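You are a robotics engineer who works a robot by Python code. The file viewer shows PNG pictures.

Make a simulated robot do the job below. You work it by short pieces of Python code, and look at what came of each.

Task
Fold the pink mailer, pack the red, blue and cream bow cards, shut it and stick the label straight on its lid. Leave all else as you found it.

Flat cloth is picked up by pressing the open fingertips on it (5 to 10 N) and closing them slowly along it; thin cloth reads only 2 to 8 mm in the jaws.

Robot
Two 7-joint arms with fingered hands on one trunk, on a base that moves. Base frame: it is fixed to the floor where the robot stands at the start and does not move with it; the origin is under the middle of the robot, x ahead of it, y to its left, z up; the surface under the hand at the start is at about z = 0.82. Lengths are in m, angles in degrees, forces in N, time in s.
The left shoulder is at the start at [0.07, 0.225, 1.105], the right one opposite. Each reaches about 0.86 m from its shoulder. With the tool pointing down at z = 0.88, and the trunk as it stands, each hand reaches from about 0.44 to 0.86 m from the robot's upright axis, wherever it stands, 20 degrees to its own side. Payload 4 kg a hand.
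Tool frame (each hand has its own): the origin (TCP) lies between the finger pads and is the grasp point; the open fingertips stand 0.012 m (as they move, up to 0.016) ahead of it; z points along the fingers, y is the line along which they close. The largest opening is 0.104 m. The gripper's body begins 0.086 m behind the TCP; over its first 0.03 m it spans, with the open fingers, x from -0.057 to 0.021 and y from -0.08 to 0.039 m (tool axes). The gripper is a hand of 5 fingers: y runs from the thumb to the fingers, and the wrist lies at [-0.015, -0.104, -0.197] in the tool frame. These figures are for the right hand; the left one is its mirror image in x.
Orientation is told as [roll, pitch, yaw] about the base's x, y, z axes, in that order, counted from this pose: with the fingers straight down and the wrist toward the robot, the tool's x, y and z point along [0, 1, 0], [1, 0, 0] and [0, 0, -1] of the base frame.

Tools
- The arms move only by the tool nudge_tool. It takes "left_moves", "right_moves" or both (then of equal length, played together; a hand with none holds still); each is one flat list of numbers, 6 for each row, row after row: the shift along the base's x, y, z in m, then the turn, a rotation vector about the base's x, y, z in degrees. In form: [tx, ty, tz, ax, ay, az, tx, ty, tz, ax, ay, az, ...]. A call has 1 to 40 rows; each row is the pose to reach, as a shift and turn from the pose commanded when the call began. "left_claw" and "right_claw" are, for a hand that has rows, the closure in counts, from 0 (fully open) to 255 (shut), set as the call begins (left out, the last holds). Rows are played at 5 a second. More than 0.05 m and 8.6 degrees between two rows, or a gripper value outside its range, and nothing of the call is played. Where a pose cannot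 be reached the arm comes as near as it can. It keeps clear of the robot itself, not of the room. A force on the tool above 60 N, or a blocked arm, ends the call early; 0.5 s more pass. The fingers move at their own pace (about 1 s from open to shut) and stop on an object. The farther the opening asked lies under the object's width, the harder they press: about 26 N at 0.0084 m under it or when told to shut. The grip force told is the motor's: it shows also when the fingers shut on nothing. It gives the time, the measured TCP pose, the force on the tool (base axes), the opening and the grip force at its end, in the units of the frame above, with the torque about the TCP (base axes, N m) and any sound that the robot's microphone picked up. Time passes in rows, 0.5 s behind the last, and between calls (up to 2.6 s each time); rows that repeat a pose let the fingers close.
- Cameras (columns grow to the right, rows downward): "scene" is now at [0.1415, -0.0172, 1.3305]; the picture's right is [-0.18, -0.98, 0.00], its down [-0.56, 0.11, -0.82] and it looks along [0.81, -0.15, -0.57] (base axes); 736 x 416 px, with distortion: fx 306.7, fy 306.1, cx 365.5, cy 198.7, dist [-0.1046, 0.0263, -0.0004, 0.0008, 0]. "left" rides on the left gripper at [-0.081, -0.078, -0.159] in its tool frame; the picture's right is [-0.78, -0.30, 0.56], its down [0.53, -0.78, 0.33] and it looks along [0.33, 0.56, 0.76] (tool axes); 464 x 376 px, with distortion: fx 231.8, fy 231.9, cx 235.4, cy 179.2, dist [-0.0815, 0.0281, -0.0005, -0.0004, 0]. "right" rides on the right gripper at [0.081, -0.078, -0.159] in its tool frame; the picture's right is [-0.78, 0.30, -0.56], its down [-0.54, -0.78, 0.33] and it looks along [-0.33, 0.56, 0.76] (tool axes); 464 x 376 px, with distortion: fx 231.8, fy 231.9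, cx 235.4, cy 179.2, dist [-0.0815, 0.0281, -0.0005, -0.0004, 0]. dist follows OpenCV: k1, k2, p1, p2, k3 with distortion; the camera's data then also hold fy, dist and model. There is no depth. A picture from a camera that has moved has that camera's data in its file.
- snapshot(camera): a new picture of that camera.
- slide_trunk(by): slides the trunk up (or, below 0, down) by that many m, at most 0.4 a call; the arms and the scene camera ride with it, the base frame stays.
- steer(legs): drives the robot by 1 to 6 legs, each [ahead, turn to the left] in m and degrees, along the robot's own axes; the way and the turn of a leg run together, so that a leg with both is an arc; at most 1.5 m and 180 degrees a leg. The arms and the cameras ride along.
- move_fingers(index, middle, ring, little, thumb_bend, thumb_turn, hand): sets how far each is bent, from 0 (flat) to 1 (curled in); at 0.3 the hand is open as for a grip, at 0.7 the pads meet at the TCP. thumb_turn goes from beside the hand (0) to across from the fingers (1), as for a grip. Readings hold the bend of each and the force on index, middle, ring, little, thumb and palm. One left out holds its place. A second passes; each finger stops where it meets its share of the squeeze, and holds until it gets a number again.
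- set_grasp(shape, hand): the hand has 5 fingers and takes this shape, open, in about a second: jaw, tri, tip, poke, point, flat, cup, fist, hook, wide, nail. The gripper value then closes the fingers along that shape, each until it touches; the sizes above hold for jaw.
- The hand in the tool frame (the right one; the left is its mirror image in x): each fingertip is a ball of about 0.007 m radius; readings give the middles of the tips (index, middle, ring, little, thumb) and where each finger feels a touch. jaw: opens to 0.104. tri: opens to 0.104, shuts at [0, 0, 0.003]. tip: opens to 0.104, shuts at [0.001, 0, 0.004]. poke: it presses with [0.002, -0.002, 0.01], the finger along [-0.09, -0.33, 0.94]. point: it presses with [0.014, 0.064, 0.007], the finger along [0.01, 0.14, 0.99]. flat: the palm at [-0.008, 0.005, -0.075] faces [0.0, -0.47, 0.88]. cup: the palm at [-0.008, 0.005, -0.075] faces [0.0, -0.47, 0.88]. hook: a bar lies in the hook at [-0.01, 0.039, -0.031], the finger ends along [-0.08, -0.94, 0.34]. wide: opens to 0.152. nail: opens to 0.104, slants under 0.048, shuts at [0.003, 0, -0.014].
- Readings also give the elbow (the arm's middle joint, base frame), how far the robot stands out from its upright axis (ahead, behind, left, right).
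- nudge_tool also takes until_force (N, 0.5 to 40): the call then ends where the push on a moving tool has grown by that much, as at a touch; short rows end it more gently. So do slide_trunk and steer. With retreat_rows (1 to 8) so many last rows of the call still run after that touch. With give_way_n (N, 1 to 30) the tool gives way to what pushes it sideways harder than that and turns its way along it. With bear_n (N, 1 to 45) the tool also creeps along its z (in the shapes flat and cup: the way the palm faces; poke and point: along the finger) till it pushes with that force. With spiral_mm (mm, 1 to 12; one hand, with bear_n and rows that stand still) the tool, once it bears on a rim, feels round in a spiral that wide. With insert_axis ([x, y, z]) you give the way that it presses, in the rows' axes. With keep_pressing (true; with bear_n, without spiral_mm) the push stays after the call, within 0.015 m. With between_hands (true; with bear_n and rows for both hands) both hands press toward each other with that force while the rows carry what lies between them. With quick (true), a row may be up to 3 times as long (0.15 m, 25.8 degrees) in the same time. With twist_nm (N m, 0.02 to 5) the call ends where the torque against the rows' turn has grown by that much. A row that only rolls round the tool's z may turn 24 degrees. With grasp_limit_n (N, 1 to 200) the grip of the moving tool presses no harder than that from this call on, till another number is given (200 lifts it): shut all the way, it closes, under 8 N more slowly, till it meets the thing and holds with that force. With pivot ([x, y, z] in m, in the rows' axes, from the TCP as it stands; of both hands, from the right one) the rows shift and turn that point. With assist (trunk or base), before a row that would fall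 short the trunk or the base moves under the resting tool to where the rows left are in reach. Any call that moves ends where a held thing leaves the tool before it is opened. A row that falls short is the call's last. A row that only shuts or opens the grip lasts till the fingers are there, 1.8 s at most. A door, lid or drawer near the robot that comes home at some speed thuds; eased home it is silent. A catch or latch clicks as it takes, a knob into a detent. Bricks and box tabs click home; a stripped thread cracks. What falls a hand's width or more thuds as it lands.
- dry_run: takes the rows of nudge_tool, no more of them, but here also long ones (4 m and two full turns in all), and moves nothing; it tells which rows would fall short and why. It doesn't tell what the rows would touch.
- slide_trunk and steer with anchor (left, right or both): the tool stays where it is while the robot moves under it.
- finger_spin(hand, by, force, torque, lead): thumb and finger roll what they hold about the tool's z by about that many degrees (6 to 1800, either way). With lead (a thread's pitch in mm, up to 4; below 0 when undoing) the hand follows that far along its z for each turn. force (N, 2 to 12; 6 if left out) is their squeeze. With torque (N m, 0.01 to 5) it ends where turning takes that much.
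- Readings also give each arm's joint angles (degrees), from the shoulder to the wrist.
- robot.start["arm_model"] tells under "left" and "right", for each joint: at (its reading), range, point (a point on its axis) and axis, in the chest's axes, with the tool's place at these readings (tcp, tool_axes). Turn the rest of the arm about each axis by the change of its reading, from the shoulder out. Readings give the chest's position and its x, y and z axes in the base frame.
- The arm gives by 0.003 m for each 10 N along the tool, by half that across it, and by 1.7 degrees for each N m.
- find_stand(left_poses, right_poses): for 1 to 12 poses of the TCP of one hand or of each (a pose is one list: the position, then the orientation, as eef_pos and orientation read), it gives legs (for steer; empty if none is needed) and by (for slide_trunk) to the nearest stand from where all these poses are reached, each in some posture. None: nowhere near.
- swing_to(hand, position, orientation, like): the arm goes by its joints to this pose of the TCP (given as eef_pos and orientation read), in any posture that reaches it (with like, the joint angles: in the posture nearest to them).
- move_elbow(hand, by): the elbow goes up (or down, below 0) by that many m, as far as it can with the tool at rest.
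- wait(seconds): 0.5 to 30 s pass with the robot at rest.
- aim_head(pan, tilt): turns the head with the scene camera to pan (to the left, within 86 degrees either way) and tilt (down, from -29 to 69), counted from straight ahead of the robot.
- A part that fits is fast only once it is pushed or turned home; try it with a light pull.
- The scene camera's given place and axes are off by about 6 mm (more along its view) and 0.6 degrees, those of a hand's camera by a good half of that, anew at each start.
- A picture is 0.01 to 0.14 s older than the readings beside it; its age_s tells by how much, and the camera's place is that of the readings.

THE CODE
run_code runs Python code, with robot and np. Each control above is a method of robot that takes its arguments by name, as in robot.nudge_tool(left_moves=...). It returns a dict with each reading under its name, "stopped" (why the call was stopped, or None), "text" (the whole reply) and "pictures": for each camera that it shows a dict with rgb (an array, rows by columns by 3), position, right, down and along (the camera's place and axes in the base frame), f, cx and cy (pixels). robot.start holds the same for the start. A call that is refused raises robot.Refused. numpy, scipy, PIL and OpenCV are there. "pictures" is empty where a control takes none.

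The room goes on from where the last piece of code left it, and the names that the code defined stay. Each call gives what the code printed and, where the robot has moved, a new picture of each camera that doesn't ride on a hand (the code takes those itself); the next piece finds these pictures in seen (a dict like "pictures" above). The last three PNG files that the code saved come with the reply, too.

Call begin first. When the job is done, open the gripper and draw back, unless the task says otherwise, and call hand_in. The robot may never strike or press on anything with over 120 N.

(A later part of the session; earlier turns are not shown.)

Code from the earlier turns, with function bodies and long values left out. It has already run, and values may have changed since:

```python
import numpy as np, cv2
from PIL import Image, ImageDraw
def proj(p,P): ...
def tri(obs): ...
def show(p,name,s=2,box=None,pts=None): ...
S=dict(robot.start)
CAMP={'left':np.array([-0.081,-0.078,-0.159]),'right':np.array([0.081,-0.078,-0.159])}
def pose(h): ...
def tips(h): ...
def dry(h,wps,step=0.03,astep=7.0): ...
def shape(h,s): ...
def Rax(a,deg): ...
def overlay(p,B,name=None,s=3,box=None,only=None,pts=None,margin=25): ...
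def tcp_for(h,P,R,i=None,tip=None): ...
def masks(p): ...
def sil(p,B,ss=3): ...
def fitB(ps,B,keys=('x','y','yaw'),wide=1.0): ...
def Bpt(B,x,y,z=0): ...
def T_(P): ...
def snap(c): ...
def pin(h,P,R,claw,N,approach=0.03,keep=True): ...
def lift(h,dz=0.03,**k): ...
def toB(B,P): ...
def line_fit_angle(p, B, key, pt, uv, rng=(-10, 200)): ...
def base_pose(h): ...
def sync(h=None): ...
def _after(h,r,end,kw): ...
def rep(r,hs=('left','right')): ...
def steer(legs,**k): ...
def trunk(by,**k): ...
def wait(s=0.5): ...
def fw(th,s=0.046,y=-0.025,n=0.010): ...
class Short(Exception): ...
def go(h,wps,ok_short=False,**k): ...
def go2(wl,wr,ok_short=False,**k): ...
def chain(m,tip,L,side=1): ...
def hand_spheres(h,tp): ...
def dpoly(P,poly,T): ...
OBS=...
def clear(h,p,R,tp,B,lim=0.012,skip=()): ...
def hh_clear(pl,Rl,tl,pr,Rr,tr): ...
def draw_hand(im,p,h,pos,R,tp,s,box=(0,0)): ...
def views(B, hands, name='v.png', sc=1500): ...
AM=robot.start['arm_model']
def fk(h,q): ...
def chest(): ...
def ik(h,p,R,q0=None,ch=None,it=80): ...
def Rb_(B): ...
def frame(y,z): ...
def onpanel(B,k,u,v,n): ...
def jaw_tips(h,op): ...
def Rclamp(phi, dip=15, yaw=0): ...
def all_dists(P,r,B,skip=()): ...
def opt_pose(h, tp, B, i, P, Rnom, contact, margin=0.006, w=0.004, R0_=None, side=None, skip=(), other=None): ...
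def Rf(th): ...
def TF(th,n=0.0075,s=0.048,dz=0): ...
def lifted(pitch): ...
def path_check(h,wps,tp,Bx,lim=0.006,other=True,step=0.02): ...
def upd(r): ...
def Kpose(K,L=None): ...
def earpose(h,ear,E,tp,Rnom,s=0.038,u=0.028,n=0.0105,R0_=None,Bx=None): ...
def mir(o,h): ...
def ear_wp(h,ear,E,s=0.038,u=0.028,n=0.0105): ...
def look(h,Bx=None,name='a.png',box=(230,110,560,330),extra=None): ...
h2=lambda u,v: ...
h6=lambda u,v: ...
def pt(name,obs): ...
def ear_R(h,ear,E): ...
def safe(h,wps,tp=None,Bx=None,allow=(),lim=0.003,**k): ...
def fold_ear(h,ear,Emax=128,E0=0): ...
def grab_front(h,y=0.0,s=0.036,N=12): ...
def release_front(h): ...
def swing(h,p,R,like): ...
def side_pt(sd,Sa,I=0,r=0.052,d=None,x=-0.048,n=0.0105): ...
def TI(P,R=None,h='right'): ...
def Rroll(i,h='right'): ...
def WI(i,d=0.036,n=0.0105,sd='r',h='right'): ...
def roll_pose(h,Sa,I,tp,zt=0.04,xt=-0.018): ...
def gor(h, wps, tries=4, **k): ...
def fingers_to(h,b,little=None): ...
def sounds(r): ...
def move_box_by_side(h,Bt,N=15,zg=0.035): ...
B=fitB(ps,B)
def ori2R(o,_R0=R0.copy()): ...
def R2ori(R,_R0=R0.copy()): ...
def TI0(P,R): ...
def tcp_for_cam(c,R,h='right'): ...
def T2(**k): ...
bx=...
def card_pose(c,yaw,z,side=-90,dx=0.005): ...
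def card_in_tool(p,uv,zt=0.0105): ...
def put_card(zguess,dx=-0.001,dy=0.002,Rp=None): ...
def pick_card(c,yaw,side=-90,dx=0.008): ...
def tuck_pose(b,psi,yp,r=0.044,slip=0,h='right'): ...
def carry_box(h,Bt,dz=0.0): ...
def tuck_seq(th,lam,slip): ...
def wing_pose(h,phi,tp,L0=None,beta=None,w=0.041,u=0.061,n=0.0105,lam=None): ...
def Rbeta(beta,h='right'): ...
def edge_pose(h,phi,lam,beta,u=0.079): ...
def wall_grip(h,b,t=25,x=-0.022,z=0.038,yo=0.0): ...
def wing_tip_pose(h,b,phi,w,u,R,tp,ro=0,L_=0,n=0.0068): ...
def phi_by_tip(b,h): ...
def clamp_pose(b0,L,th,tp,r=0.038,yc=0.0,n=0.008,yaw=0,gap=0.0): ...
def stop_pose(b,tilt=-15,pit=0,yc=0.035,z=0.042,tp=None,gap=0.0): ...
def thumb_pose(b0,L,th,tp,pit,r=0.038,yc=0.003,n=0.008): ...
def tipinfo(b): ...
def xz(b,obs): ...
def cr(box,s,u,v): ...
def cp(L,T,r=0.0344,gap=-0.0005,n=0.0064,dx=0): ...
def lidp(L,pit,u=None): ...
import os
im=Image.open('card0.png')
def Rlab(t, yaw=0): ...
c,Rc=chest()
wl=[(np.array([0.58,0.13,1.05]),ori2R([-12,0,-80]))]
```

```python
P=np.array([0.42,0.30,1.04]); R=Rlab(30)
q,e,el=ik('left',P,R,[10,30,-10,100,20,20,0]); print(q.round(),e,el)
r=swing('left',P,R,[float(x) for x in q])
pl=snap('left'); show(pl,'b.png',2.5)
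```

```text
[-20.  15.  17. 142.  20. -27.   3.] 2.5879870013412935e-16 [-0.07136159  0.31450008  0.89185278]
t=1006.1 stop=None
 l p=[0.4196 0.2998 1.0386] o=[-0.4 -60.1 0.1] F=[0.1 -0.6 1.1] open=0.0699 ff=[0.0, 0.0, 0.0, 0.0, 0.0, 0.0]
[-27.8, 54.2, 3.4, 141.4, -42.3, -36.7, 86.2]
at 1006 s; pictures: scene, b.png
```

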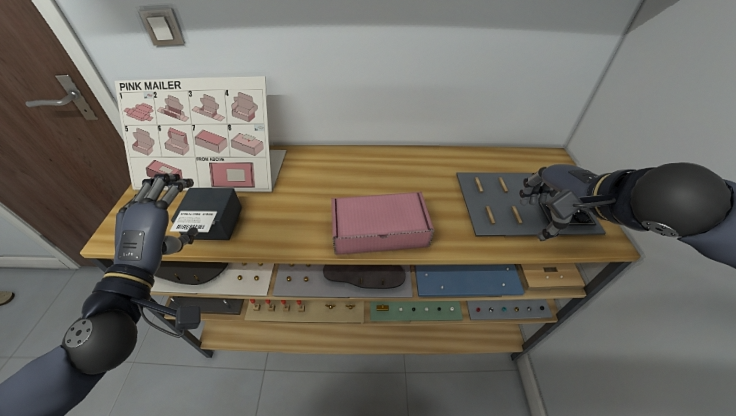

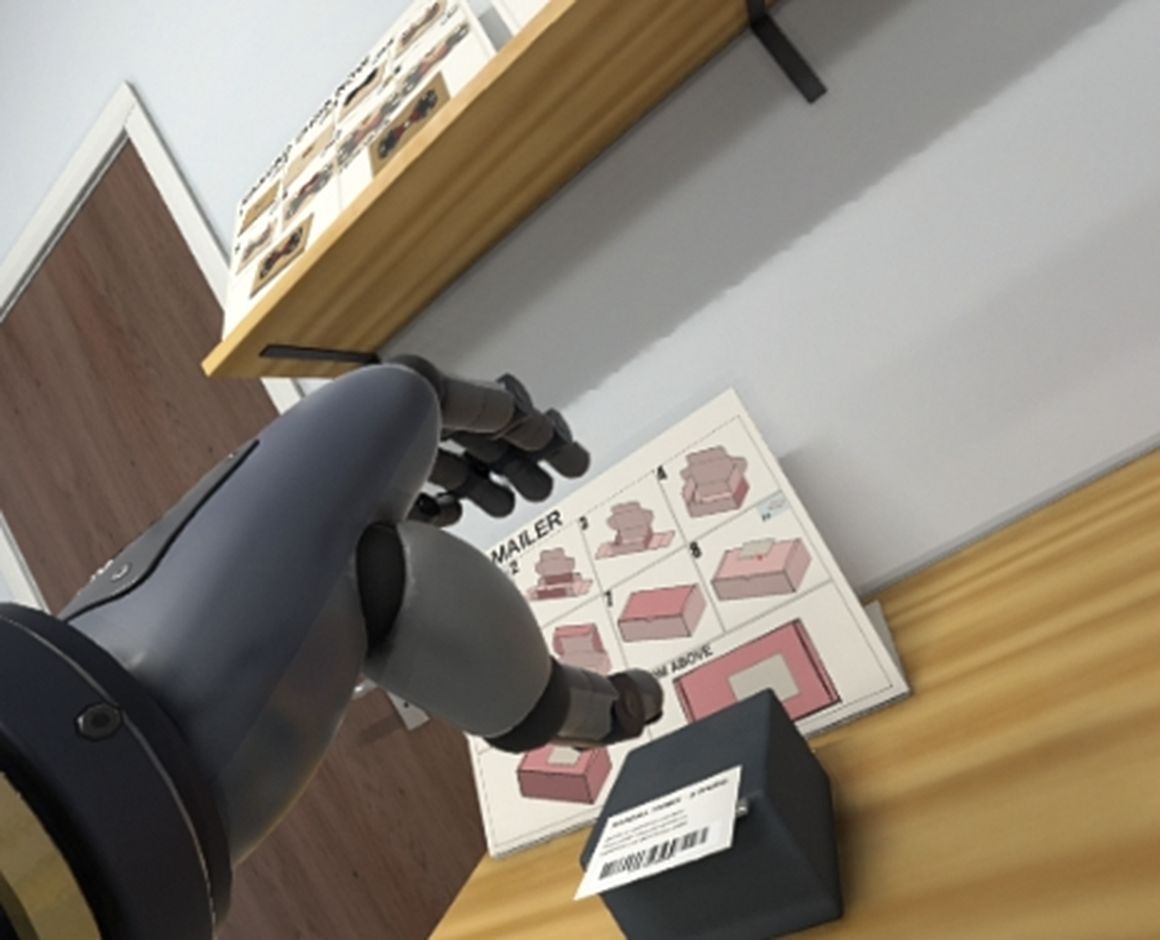

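```python
OBS['disp']=([0.508,0.331,0.82],[0.621,0.447,0.897]); OBS['label']=([0.478,0.343,0.894],[0.541,0.436,0.898])
def camview(h,c,R): return np.array(c)-R@CAMP[h],R
w=camview('left',[0.385,0.29,0.915],Rlab(32,10))
print(w[0],clear('left',*w,S['left_fingertips'],B,0.03)); print(dry('left',[w]))
r=safe('left',[w],lim=0.012,step=0.02)
pl1=snap('left'); show(pl1,'a.png',2.5)
c=proj(pl1,np.array([[0.51,0.39,0.897]]))[0]; print(c)
bx=(int(c[0]-80),int(c[1]-70),int(c[0]+80),int(c[1]+70)); show(pl1,'b.png',7,bx)
```

```text
[0.54443138 0.40036161 0.89689059] {'disp': ('thumb', -8), 'label': ('thumb', -6)}
every row is in reach
Traceback (most recent call last):
  File "code195", line 5, in <module>
    r=safe('left',[w],lim=0.012,step=0.02)
  File "code61", line 8, in safe
    if bad: raise Short('path: %s'%bad)
            ^^^^^^^^^^^^^^^^^^^^^^^^^^^
Short: path: {'label': ('thumb', -9, 8), 'disp': ('thumb_tip', -8, 9)}
at 1006 s; pictures: scene
```

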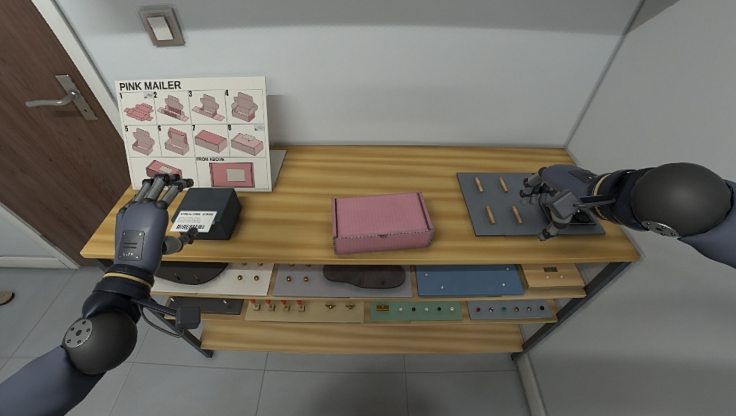

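```python
camax=np.array([[-0.78,-0.30,0.56],[0.53,-0.78,0.33],[0.33,0.56,0.76]])
LC=np.array([[0.4805,0.3446,0.8967],[0.4805,0.435,0.8967],[0.5405,0.3446,0.8967],[0.5405,0.435,0.8967]])
def pix(p,R,P):
    d=((P-(p+R@CAMP['left']))@R)@camax.T; return d[:,:2]/d[:,2:]*231.8+[235,179]
for c in ([0.39,0.27,0.93],[0.40,0.25,0.895],[0.36,0.33,0.87]):
  for t in (0,10,20):
    for yw in (-10,10):
        w=camview('left',c,Rlab(t,yw)); print(c,t,yw,w[0].round(3),clear('left',*w,S['left_fingertips'],B,0.02),pix(*w,LC).round().astype(int).tolist())
```

```text
[0.39, 0.27, 0.93] 0 -10 [0.561 0.322 1.008] {} [[178, 511], [-21, 557], [251, 423], [114, 464]]
[0.39, 0.27, 0.93] 0 10 [0.533 0.377 1.008] {} [[301, 447], [160, 456], [358, 381], [239, 405]]
[0.39, 0.27, 0.93] 10 -10 [0.572 0.32  0.979] {} [[181, 438], [4, 501], [240, 363], [120, 412]]
[0.39, 0.27, 0.93] 10 10 [0.543 0.379 0.979] {} [[283, 375], [161, 400], [330, 319], [229, 350]]
[0.39, 0.27, 0.93] 20 -10 [0.577 0.319 0.949] {'disp': ('thumb', 6), 'label': ('thumb', 14)} [[179, 383], [19, 456], [228, 316], [119, 370]]
[0.39, 0.27, 0.93] 20 10 [0.549 0.38  0.949] {'disp': ('thumb_tip', 3), 'label': ('thumb_tip', 2)} [[267, 322], [158, 355], [307, 270], [216, 307]]
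[0.4, 0.25, 0.895] 0 -10 [0.571 0.302 0.973] {'label': ('flange', 8)} [[100, 389], [-55, 449], [193, 356], [77, 401]]
[0.4, 0.25, 0.895] 0 10 [0.543 0.357 0.973] {'disp': ('thumb', 18), 'label': ('thumb', 15)} [[215, 347], [121, 384], [288, 320], [199, 355]]
[0.4, 0.25, 0.895] 10 -10 [0.582 0.3   0.944] {'disp': ('thumb', 14), 'label': ('palm', 2)} [[98, 354], [-51, 424], [184, 316], [76, 366]]
[0.4, 0.25, 0.895] 10 10 [0.553 0.359 0.944] {'disp': ('thumb', -6), 'label': ('thumb', -7)} [[204, 305], [118, 347], [270, 276], [190, 314]]
[0.4, 0.25, 0.895] 20 -10 [0.587 0.299 0.914] {'disp': ('thumb', 10), 'label': ('palm', -8)} [[91, 324], [-53, 404], [172, 281], [71, 337]]
[0.4, 0.25, 0.895] 20 10 [0.559 0.36  0.914] {'disp': ('thumb', -10), 'label': ('thumb', -13)} [[190, 270], [110, 316], [251, 238], [177, 279]]
[0.36, 0.33, 0.87] 0 -10 [0.531 0.382 0.948] {'disp': ('thumb', -6), 'label': ('thumb', -10)} [[295, 252], [150, 316], [312, 266], [204, 311]]
[0.36, 0.33, 0.87] 0 10 [0.503 0.437 0.948] {'disp': ('thumb_tip', 1), 'label': ('thumb', -7)} [[379, 214], [242, 287], [403, 226], [291, 280]]
[0.36, 0.33, 0.87] 10 -10 [0.542 0.38  0.919] {'disp': ('thumb', -10), 'label': ('thumb', -6)} [[273, 215], [138, 285], [290, 226], [191, 276]]
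[0.36, 0.33, 0.87] 10 10 [0.513 0.439 0.919] {'disp': ('thumb_tip', -8), 'label': ('thumb', 6)} [[350, 174], [225, 251], [371, 184], [271, 241]]
[0.36, 0.33, 0.87] 20 -10 [0.547 0.379 0.889] {'disp': ('thumb', -10), 'label': ('palm', 2)} [[252, 181], [123, 258], [268, 191], [176, 245]]
[0.36, 0.33, 0.87] 20 10 [0.519 0.44  0.889] {'disp': ('thumb_tip', -7)} [[324, 137], [207, 219], [343, 146], [251, 206]]
at 1006 s; pictures: none, as the robot has not moved
```

```python
h='left'
r=shape(h,'tri'); print(S['left_fingertips'],S['left_bend'])
p,R=base_pose(h)
TRI={}
for cl in (130,190,230,255):
    r=go(h,[(p,R)],claw=cl,hold=5,quiet=True); TRI[cl]=np.array(S['left_fingertips']); print(cl,S['left_opening'],S['left_fingertips'],S['left_bend'],S['left_finger forces'])
pl=snap('left'); show(pl,'b.png',5,(120,120,320,300))
r=go(h,[(p,R)],claw=170,hold=5,quiet=True); TRI[170]=np.array(S['left_fingertips']); print(S['left_opening'])
```

```text
[[-0.0083, 0.0558, 0.004], [0.0096, 0.0581, 0.0042], [0.0257, -0.0073, -0.0523], [0.0366, -0.0094, -0.0551], [0.0004, -0.0592, 0.0021]] [0.32, 0.31, 0.93, 0.92, 0.3, 0.98]
130 0.05 [[-0.0092, 0.0323, 0.0036], [0.0087, 0.0327, 0.0037], [0.0256, -0.0068, -0.055], [0.0367, -0.0069, -0.0625], [0.0004, -0.0344, 0.003]] [0.51, 0.5, 0.95, 0.96, 0.51, 1.0] [0.1, 0.1, 0.1, 0.1, 0.0, 0.1]
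190 0.0257 [[-0.0087, 0.0198, 0.0038], [0.0087, 0.0199, 0.0041], [0.0256, -0.0068, -0.055], [0.0356, -0.0079, -0.0621], [-0.0006, -0.0208, 0.0028]] [0.6, 0.6, 0.95, 0.96, 0.6, 1.0] [0.0, 0.0, 0.0, 0.0, 0.1, 0.0]
230 0.0083 [[-0.0088, 0.0122, 0.0054], [0.0095, 0.0122, 0.0039], [0.0256, -0.0068, -0.055], [0.0371, -0.0096, -0.0606], [0.0, -0.013, 0.0027]] [0.65, 0.66, 0.95, 0.96, 0.67, 1.0] [0.0, 0.0, 0.0, 0.1, 0.1, 0.0]
255 0.0002 [[-0.0079, 0.0025, 0.0038], [0.0079, 0.0033, 0.0031], [0.0255, -0.0055, -0.0642], [0.0372, -0.0064, -0.0697], [0.0001, -0.0016, 0.0008]] [0.71, 0.71, 1.0, 1.0, 0.72, 1.0] [0.1, 0.1, 0.0, 0.0, 0.0, 0.0]
0.0338
at 1018 s; pictures: scene, b.png
```

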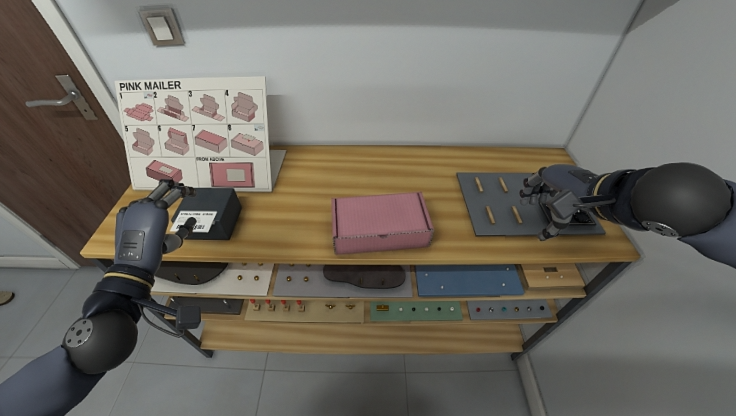

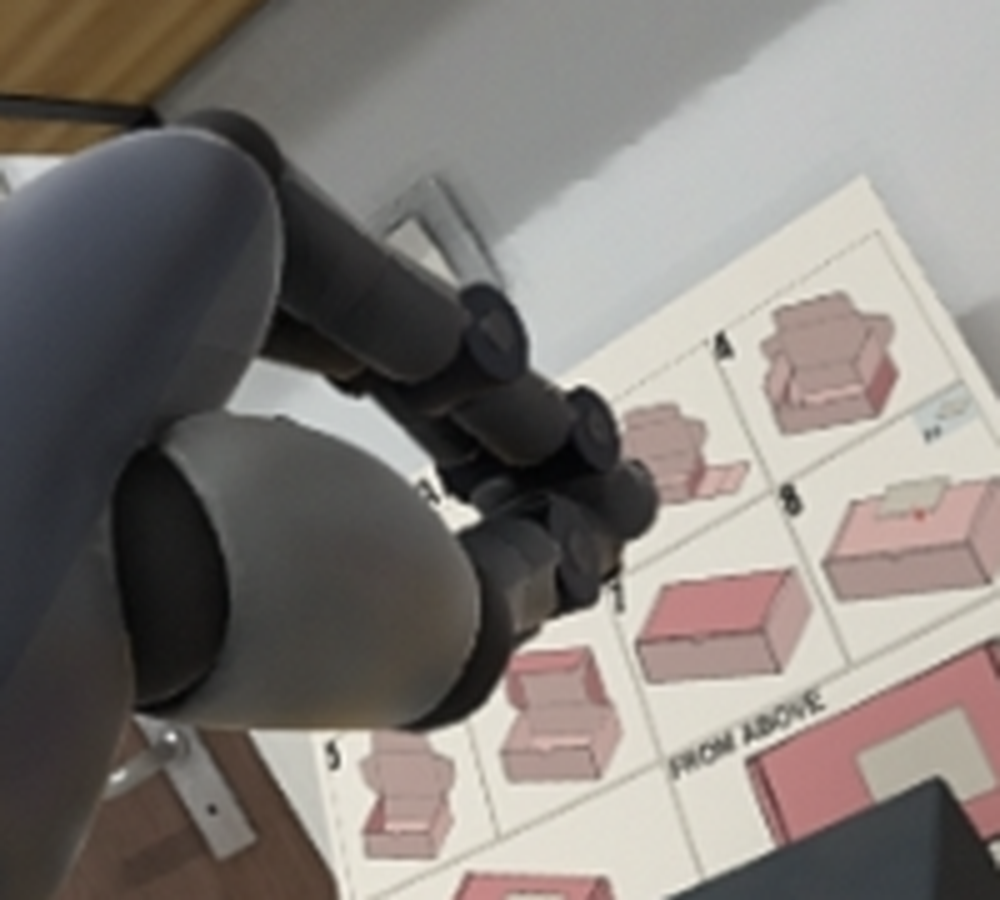

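```python
w=(np.array([0.45,0.375,0.965]),Rlab(30))
print(dry(h,[w])); r=safe(h,[w],lim=0.012,step=0.02,hold=2)
pA=snap('left'); pSA=snap('scene')
w=(np.array([0.445,0.39,0.90]),Rlab(10))
print(dry(h,[w])); r=safe(h,[w],lim=0.012,step=0.02,hold=2)
pB=snap('left'); print(S['left_joint angles'])
def crop(p,P,wd,ht,s,pts=None,name='b.png'):
    c=proj(p,np.array([P]))[0]; bx=(int(c[0]-wd),int(c[1]-ht),int(c[0]+wd),int(c[1]+ht)); show(p,name,s,bx,pts); return bx
bxA=crop(pA,[0.51,0.39,0.897],70,55,8,LC,'a.png'); bxB=crop(pB,[0.51,0.39,0.897],70,55,8,LC,'b.png'); bxS=crop(pSA,[0.51,0.39,0.897],45,35,12,LC,'c.png'); print(bxA,bxB,bxS)
```

```text
every row is in reach
t=1019.3 stop=None
 l p=[0.4495 0.3769 0.9654] o=[0.7 -60.0 -0.2] F=[-0.3 0.0 -0.2] Fm=[0.1 -0.0 -0.1] open=0.0338 ff=[0.0, 0.0, 0.0, 0.0, 0.0, 0.1]
every row is in reach
t=1020.9 stop=None
 l p=[0.4425 0.3909 0.9013] o=[1.3 -79.9 -1.0] F=[0.9 -0.0 -0.5] Fm=[-0.2 0.2 -0.6] open=0.0338 ff=[0.0, 0.0, 0.0, 0.0, 0.0, 0.0]
[-8.4, -2.9, 36.1, 95.6, -45.1, 46.5, 55.8]
(209, 214, 349, 324) (200, 174, 340, 284) (147, 186, 237, 256)
at 1021 s; pictures: scene, a.png, b.png, c.png
```

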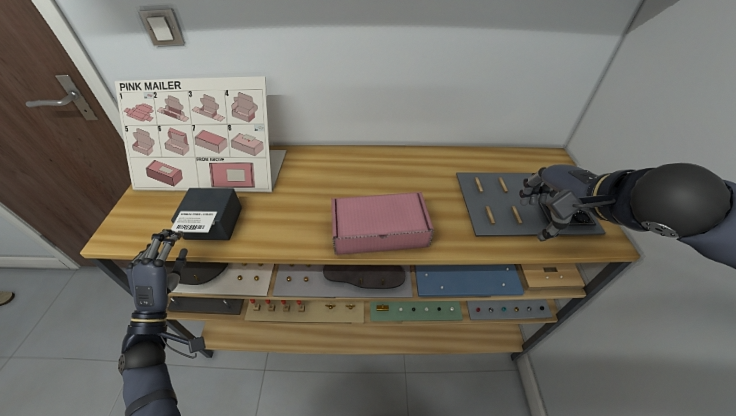

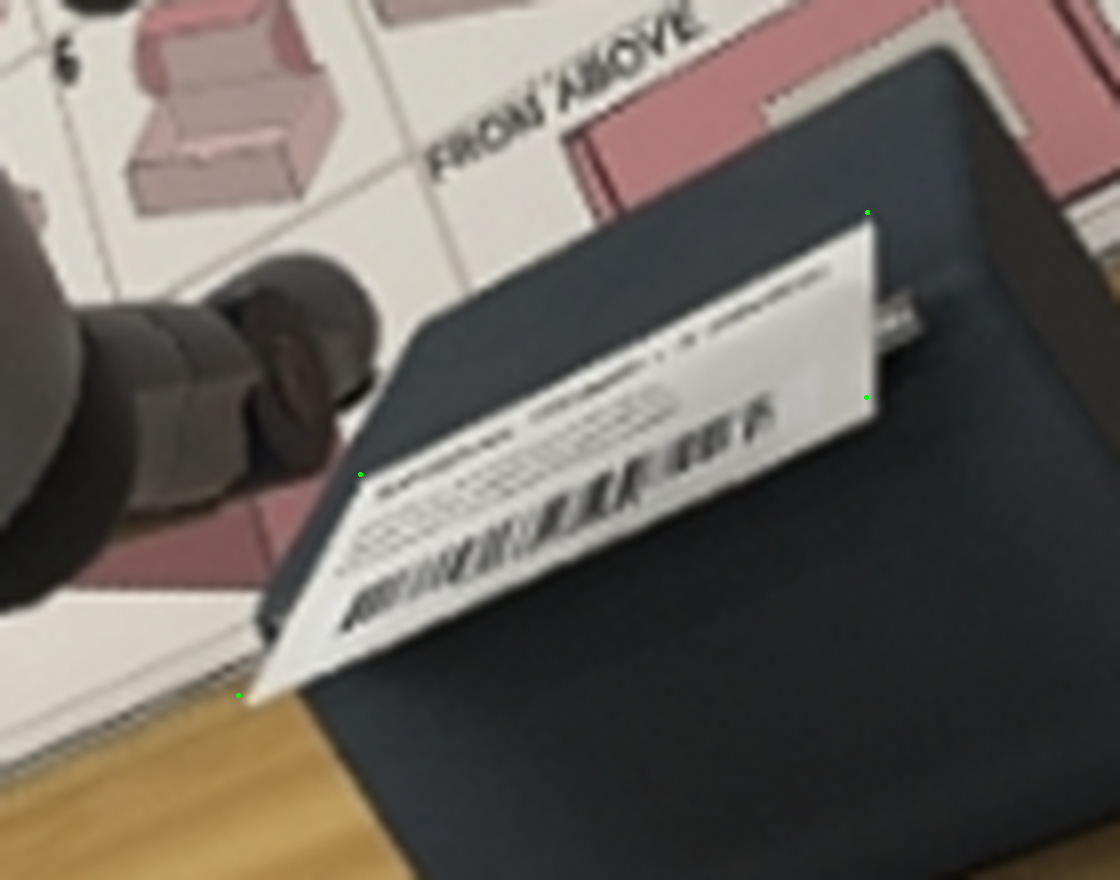

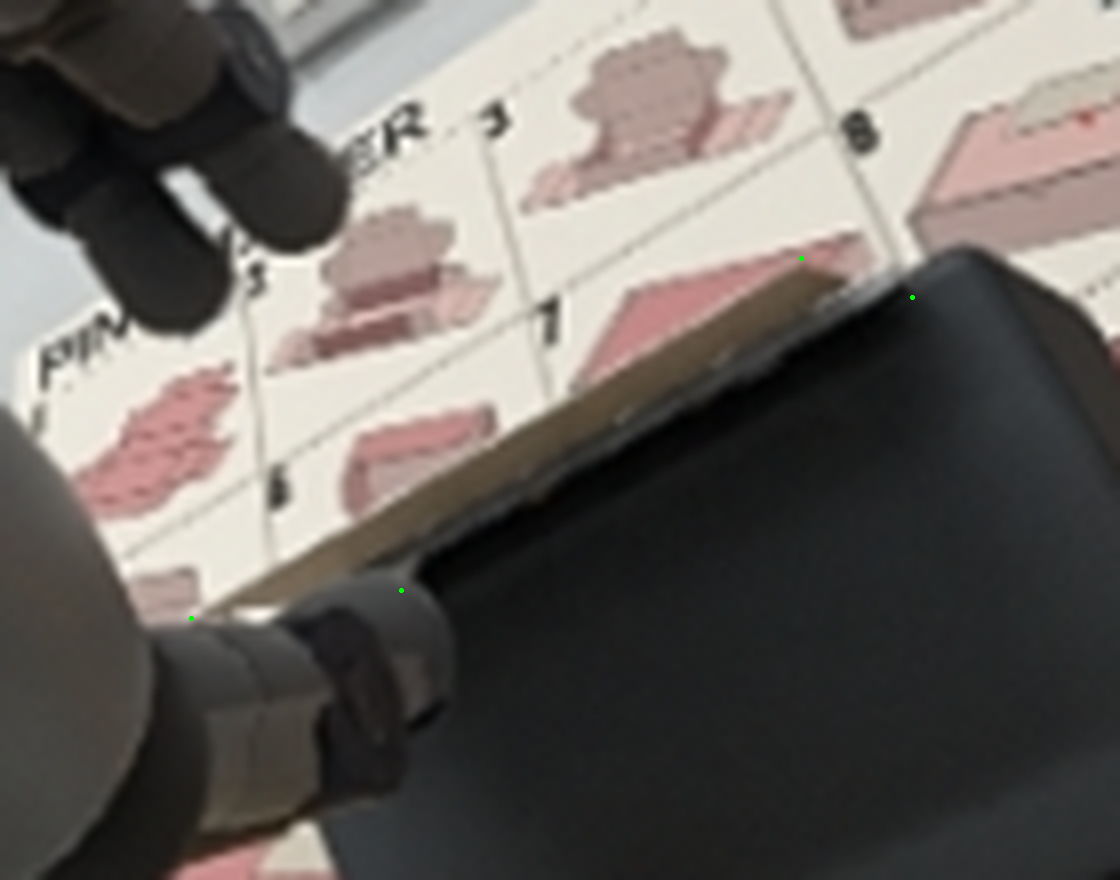

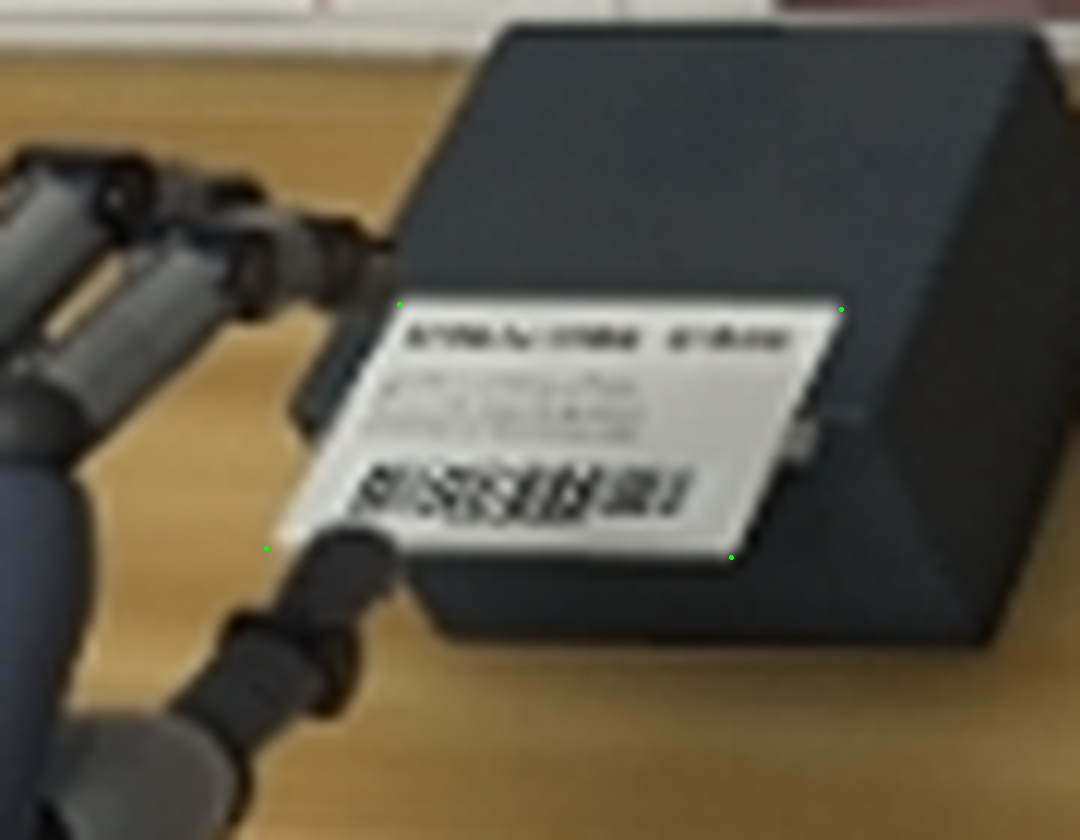

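```python
A_=lambda u,v:(pA,*cr(bxA,8,u,v)); B_=lambda u,v:(pB,*cr(bxB,8,u,v)); S_=lambda u,v:(pSA,*cr(bxS,12,u,v))
for n,o in [('nearR',[A_(876,412),B_(803,265),S_(731,555)]),('nearR hand',[A_(876,412),B_(803,265)]),('nearL',[A_(247,706),B_(197,617),S_(275,545)]),('nearL hand',[A_(247,706),B_(197,617)]),('farR',[A_(873,220),S_(843,305)]),('farL',[A_(365,478),S_(402,298)]),('bar end front',[A_(918,333),S_(808,460)])]:
    X,e=tri(o); print(n,X.round(4),np.round(e,1))
print(pose(h), base_pose(h)[0])
```

```text
nearR [0.481  0.3449 0.8957] [1.2 0.5 0.3]
nearR hand [0.4786 0.3443 0.8956] [0.2 0.2]
nearL [0.4809 0.4344 0.896 ] [1.2 0.6 0.4]
nearL hand [0.478  0.4329 0.896 ] [0.1 0.1]
farR [0.5431 0.3455 0.8949] [0.4 0.2]
farL [0.5438 0.4365 0.895 ] [0.2 0.1]
bar end front [0.5082 0.3418 0.8905] [0.4 0.2]
(array([0.44252006, 0.39090767, 0.9013    ]), array([[-0.00488444,  0.17534002,  0.98449582],
       [ 0.99998016, -0.00306057,  0.00550635],
       [ 0.0039786 ,  0.98450318, -0.17532159]])) [0.445 0.39  0.9  ]
at 1021 s; pictures: none, as the robot has not moved
```

```python
Rg=Rlab(0)
w=[(np.array([0.455,0.390,0.8962]),Rg),(np.array([0.4865,0.390,0.8962]),Rg)]
print(dry(h,w)); print(path_check(h,w,TRI[170],B,0.012))
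r=go(h,w,step=0.008,astep=4,hold=3)
print(tips(h).round(4))
r=go(h,[w[-1]],claw=205,hold=4)
print(tips(h).round(4))
pB=snap('left'); pS=snap('scene')
bxB=crop(pB,[0.50,0.39,0.897],80,60,7,LC,'b.png'); bxS=crop(pS,[0.50,0.39,0.897],45,35,12,LC,'c.png')
```

```text
every row is in reach
{'disp': ('thumb_tip', 11, 3)}
t=1022.9 stop=None
 l p=[0.4867 0.3914 0.8982] o=[46.1 -89.5 -45.8] F=[-0.3 -0.2 -0.2] Fm=[0.4 -0.1 0.0] open=0.0338 ff=[0.0, 0.0, 0.0, 0.0, 0.2, 0.0]
[[0.4909 0.3818 0.9224]
 [0.4905 0.4007 0.9214]
 [0.4315 0.4157 0.8919]
 [0.4244 0.4265 0.8916]
 [0.4897 0.3906 0.873 ]]
t=1024.5 stop=None
 l p=[0.4867 0.3913 0.8982] o=[44.5 -89.6 -44.2] F=[-0.3 0.8 0.3] Fm=[-0.1 -0.0 -0.0] open=0.018 ff=[0.1, 0.0, 0.0, 0.0, 0.1, 0.1]
[[0.491  0.3816 0.915 ]
 [0.4902 0.4004 0.9152]
 [0.4314 0.4156 0.8918]
 [0.4243 0.4264 0.8915]
 [0.4894 0.3909 0.8805]]
at 1025 s; pictures: scene, b.png, c.png
```

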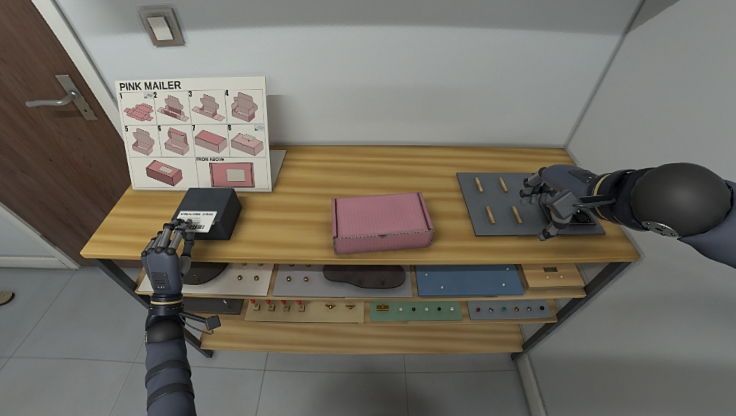

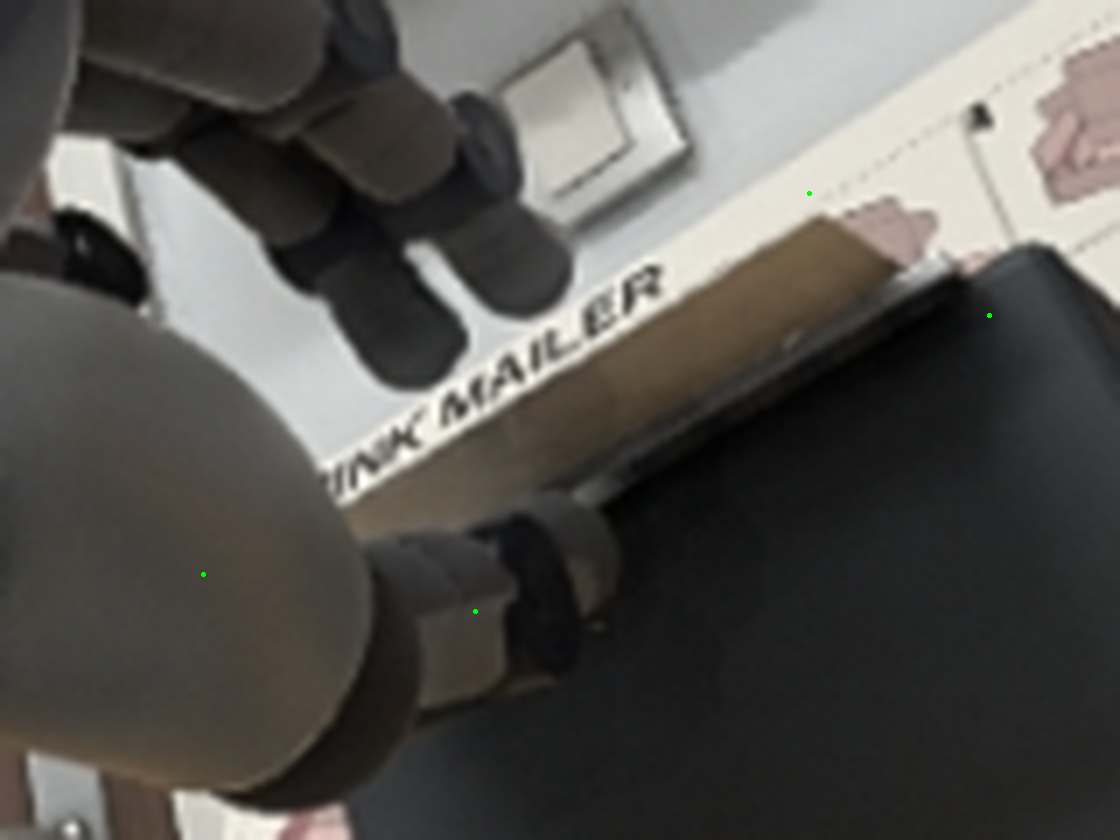

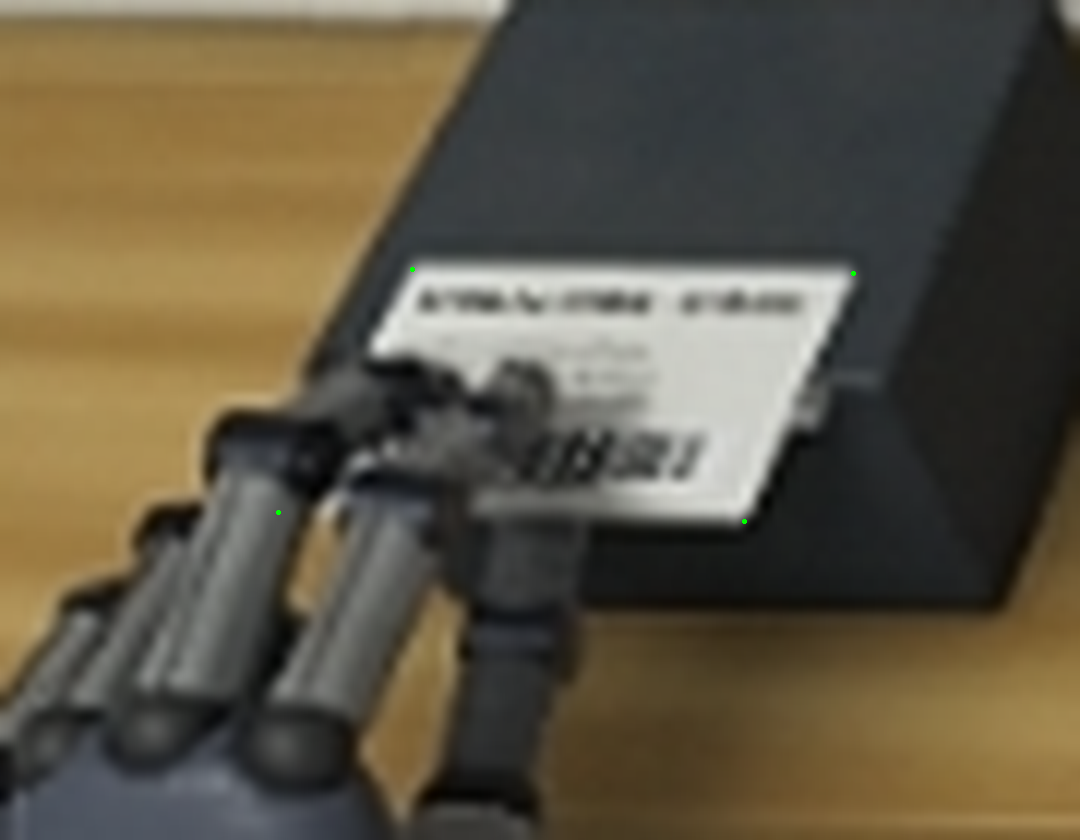

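```python
X,e=tri([A_(876,412),(pB,*cr(bxB,7,820,213))]); print(X.round(4),e)
p,R=base_pose(h)
w=(p+[0.001,-0.001,-0.0025],R)
r=go(h,[w],step=0.001,hold=3)
print(tips(h).round(4)[[0,1,4]])
for cl in (228,238):
    r=go(h,[w],claw=cl,hold=5,grasp_limit_n=10)
    print(tips(h).round(4)[[0,1,4]])
pB=snap('left'); bxB=crop(pB,[0.50,0.39,0.897],80,60,7,LC,'b.png')
```

```text
[0.4813 0.3448 0.8945] [0.04990598871410829, 0.06081196927564884]
t=1025.8 stop=None
 l p=[0.4885 0.3902 0.8962] o=[45.1 -89.5 -45.0] F=[0.1 -0.1 -0.3] Fm=[-0.1 -0.0 -0.2] open=0.018 ff=[0.0, 0.0, 0.0, 0.1, 0.0, 0.0]
[[0.4928 0.3804 0.913 ]
 [0.4921 0.3992 0.9132]
 [0.4912 0.3898 0.8785]]
t=1027.7 stop=None
 l p=[0.4886 0.3901 0.8962] o=[45.3 -89.4 -45.1] F=[0.4 -0.6 0.1] Fm=[-0.1 -0.0 -0.1] open=0.0109 ff=[0.1, 0.0, 0.0, 0.1, 0.0, 0.0]
[[0.4926 0.3807 0.9084]
 [0.4924 0.3987 0.9076]
 [0.4912 0.3903 0.8829]]
t=1029.3 stop=None
 l p=[0.4886 0.3901 0.8961] o=[45.1 -89.5 -44.8] F=[0.9 0.4 0.3] Fm=[-0.2 0.1 0.1] open=0.006 ff=[0.0, 0.0, 0.1, 0.0, 0.0, 0.0]
[[0.4932 0.3829 0.9068]
 [0.4929 0.399  0.9067]
 [0.4921 0.3891 0.8855]]
at 1029 s; pictures: scene, b.png
```

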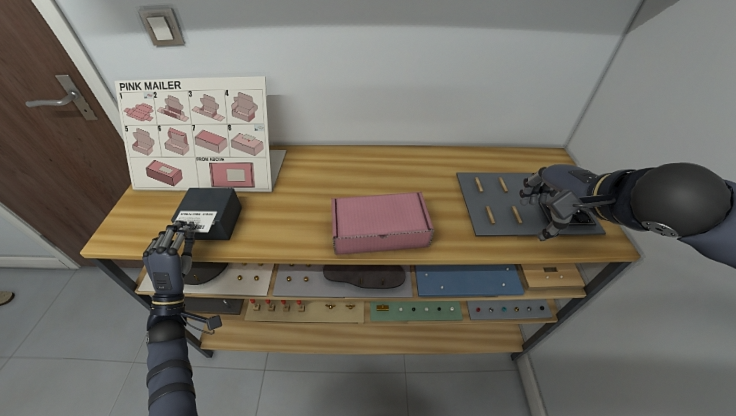

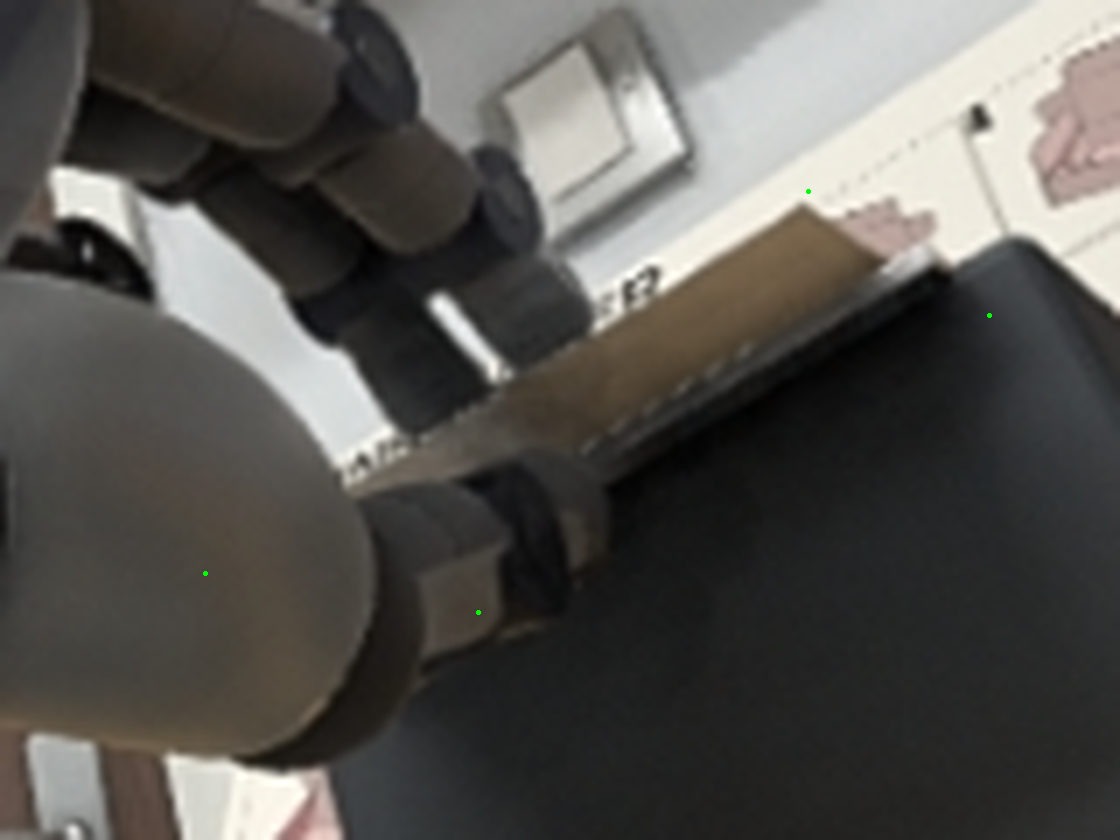

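```python
r=go(h,[w],claw=255,hold=8,grasp_limit_n=10)
print(tips(h).round(4)[[0,1,4]],S['left_fingertips'],S['left_grasp_force'])
pB=snap('left'); pS=snap('scene'); bxB=crop(pB,[0.50,0.39,0.897],80,60,7,LC,'b.png');bxS=crop(pS,[0.50,0.39,0.897],45,35,12,LC,'c.png')
```

```text
t=1031.9 stop=None
 l p=[0.4881 0.3894 0.8952] o=[47.0 -89.5 -46.9] F=[1.7 0.3 -0.7] Fm=[0.7 -0.2 -0.0] open=0.0 ff=[4.0, 4.8, 0.0, 0.0, 9.0, 0.0]
   touch [[-0.0097, -0.0001, 0.0043], [0.0096, 0.0001, 0.0044], None, None, [0.0001, -0.0007, 0.0025]]
[[0.4923 0.3808 0.9004]
 [0.493  0.3996 0.9001]
 [0.4912 0.3897 0.8891]] [[-0.0086, 0.0053, 0.0042], [0.0102, 0.0049, 0.0049], [0.0259, -0.005, -0.065], [0.0367, -0.0046, -0.0705], [0.0002, -0.0061, 0.0032]] 10.0
at 1032 s; pictures: scene, b.png, c.png
```

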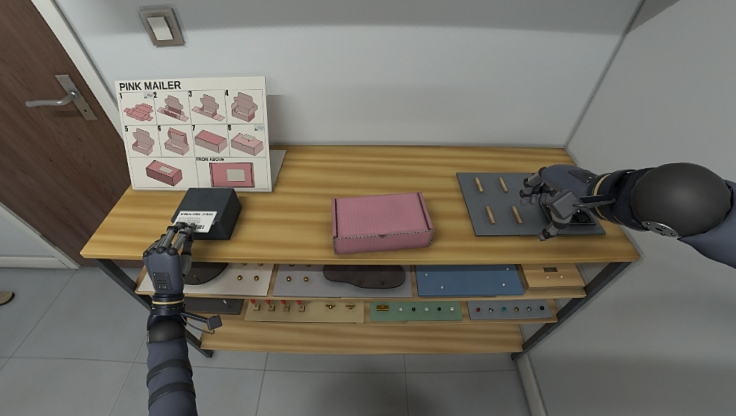

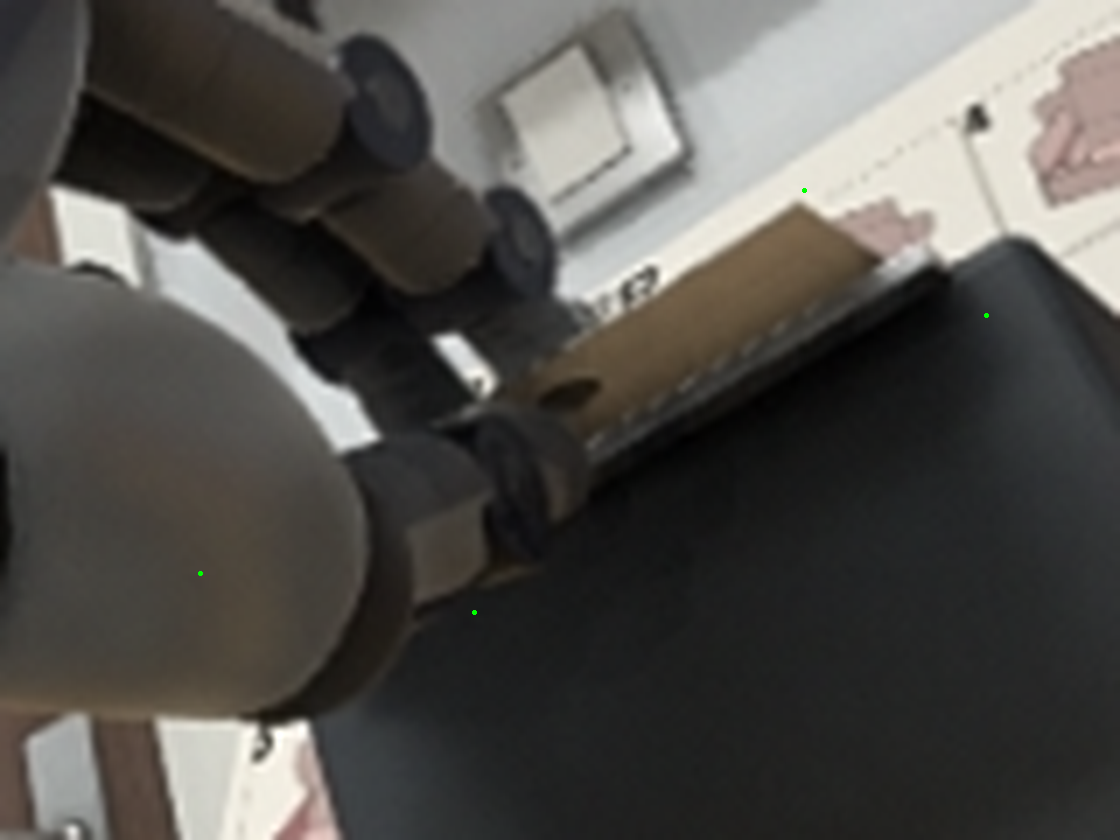

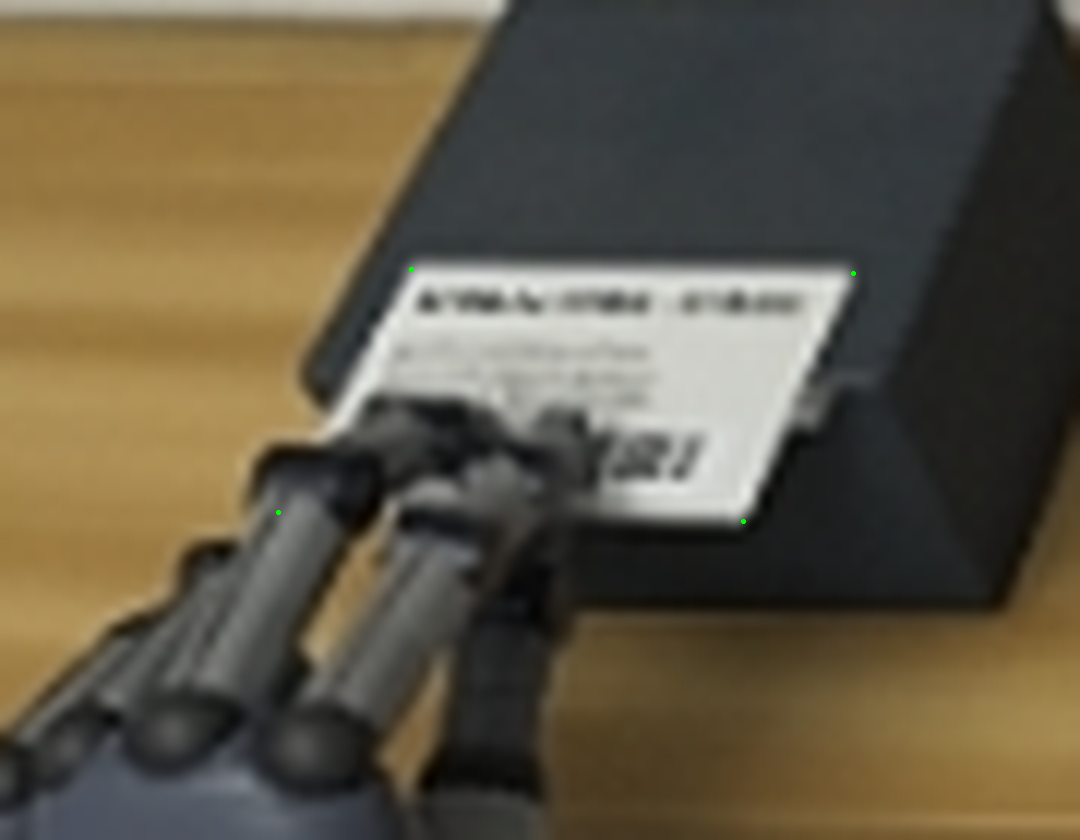

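```python
p,R=base_pose(h)
for dx in (0.002,0.004,0.007,0.011):
    r=go(h,[(p+[-dx,0,dx*0.15],R)],step=0.001,hold=3)
    if r['stopped'] or abs(S['left_mean force'][0])>5: break
pB=snap('left'); pS=snap('scene'); bxB=crop(pB,[0.50,0.39,0.897],80,60,7,LC,'b.png');bxS=crop(pS,[0.50,0.39,0.897],45,35,12,LC,'c.png')
```

```text
t=1033.2 stop=None
 l p=[0.4877 0.3894 0.8950] o=[46.3 -89.6 -46.1] F=[4.6 1.2 0.8] Fm=[4.1 0.7 0.9] open=0.0 ff=[4.0, 4.8, 0.0, 0.0, 8.1, 0.0]
   touch [[-0.0089, 0.0, 0.0052], [0.0093, 0.0007, 0.0037], None, None, [-0.0007, -0.0003, 0.0033]]
t=1034.5 stop=None
 l p=[0.4871 0.3891 0.8953] o=[44.2 -89.5 -43.8] F=[7.8 0.1 1.9] Fm=[7.8 0.6 1.0] open=0.0 ff=[4.3, 4.6, 0.0, 0.0, 7.6, 0.0]
   touch [[-0.0085, 0.0011, 0.0035], [0.0092, 0.0008, 0.0045], None, None, [-0.0002, -0.0007, 0.0027]]
at 1035 s; pictures: scene, b.png, c.png
```

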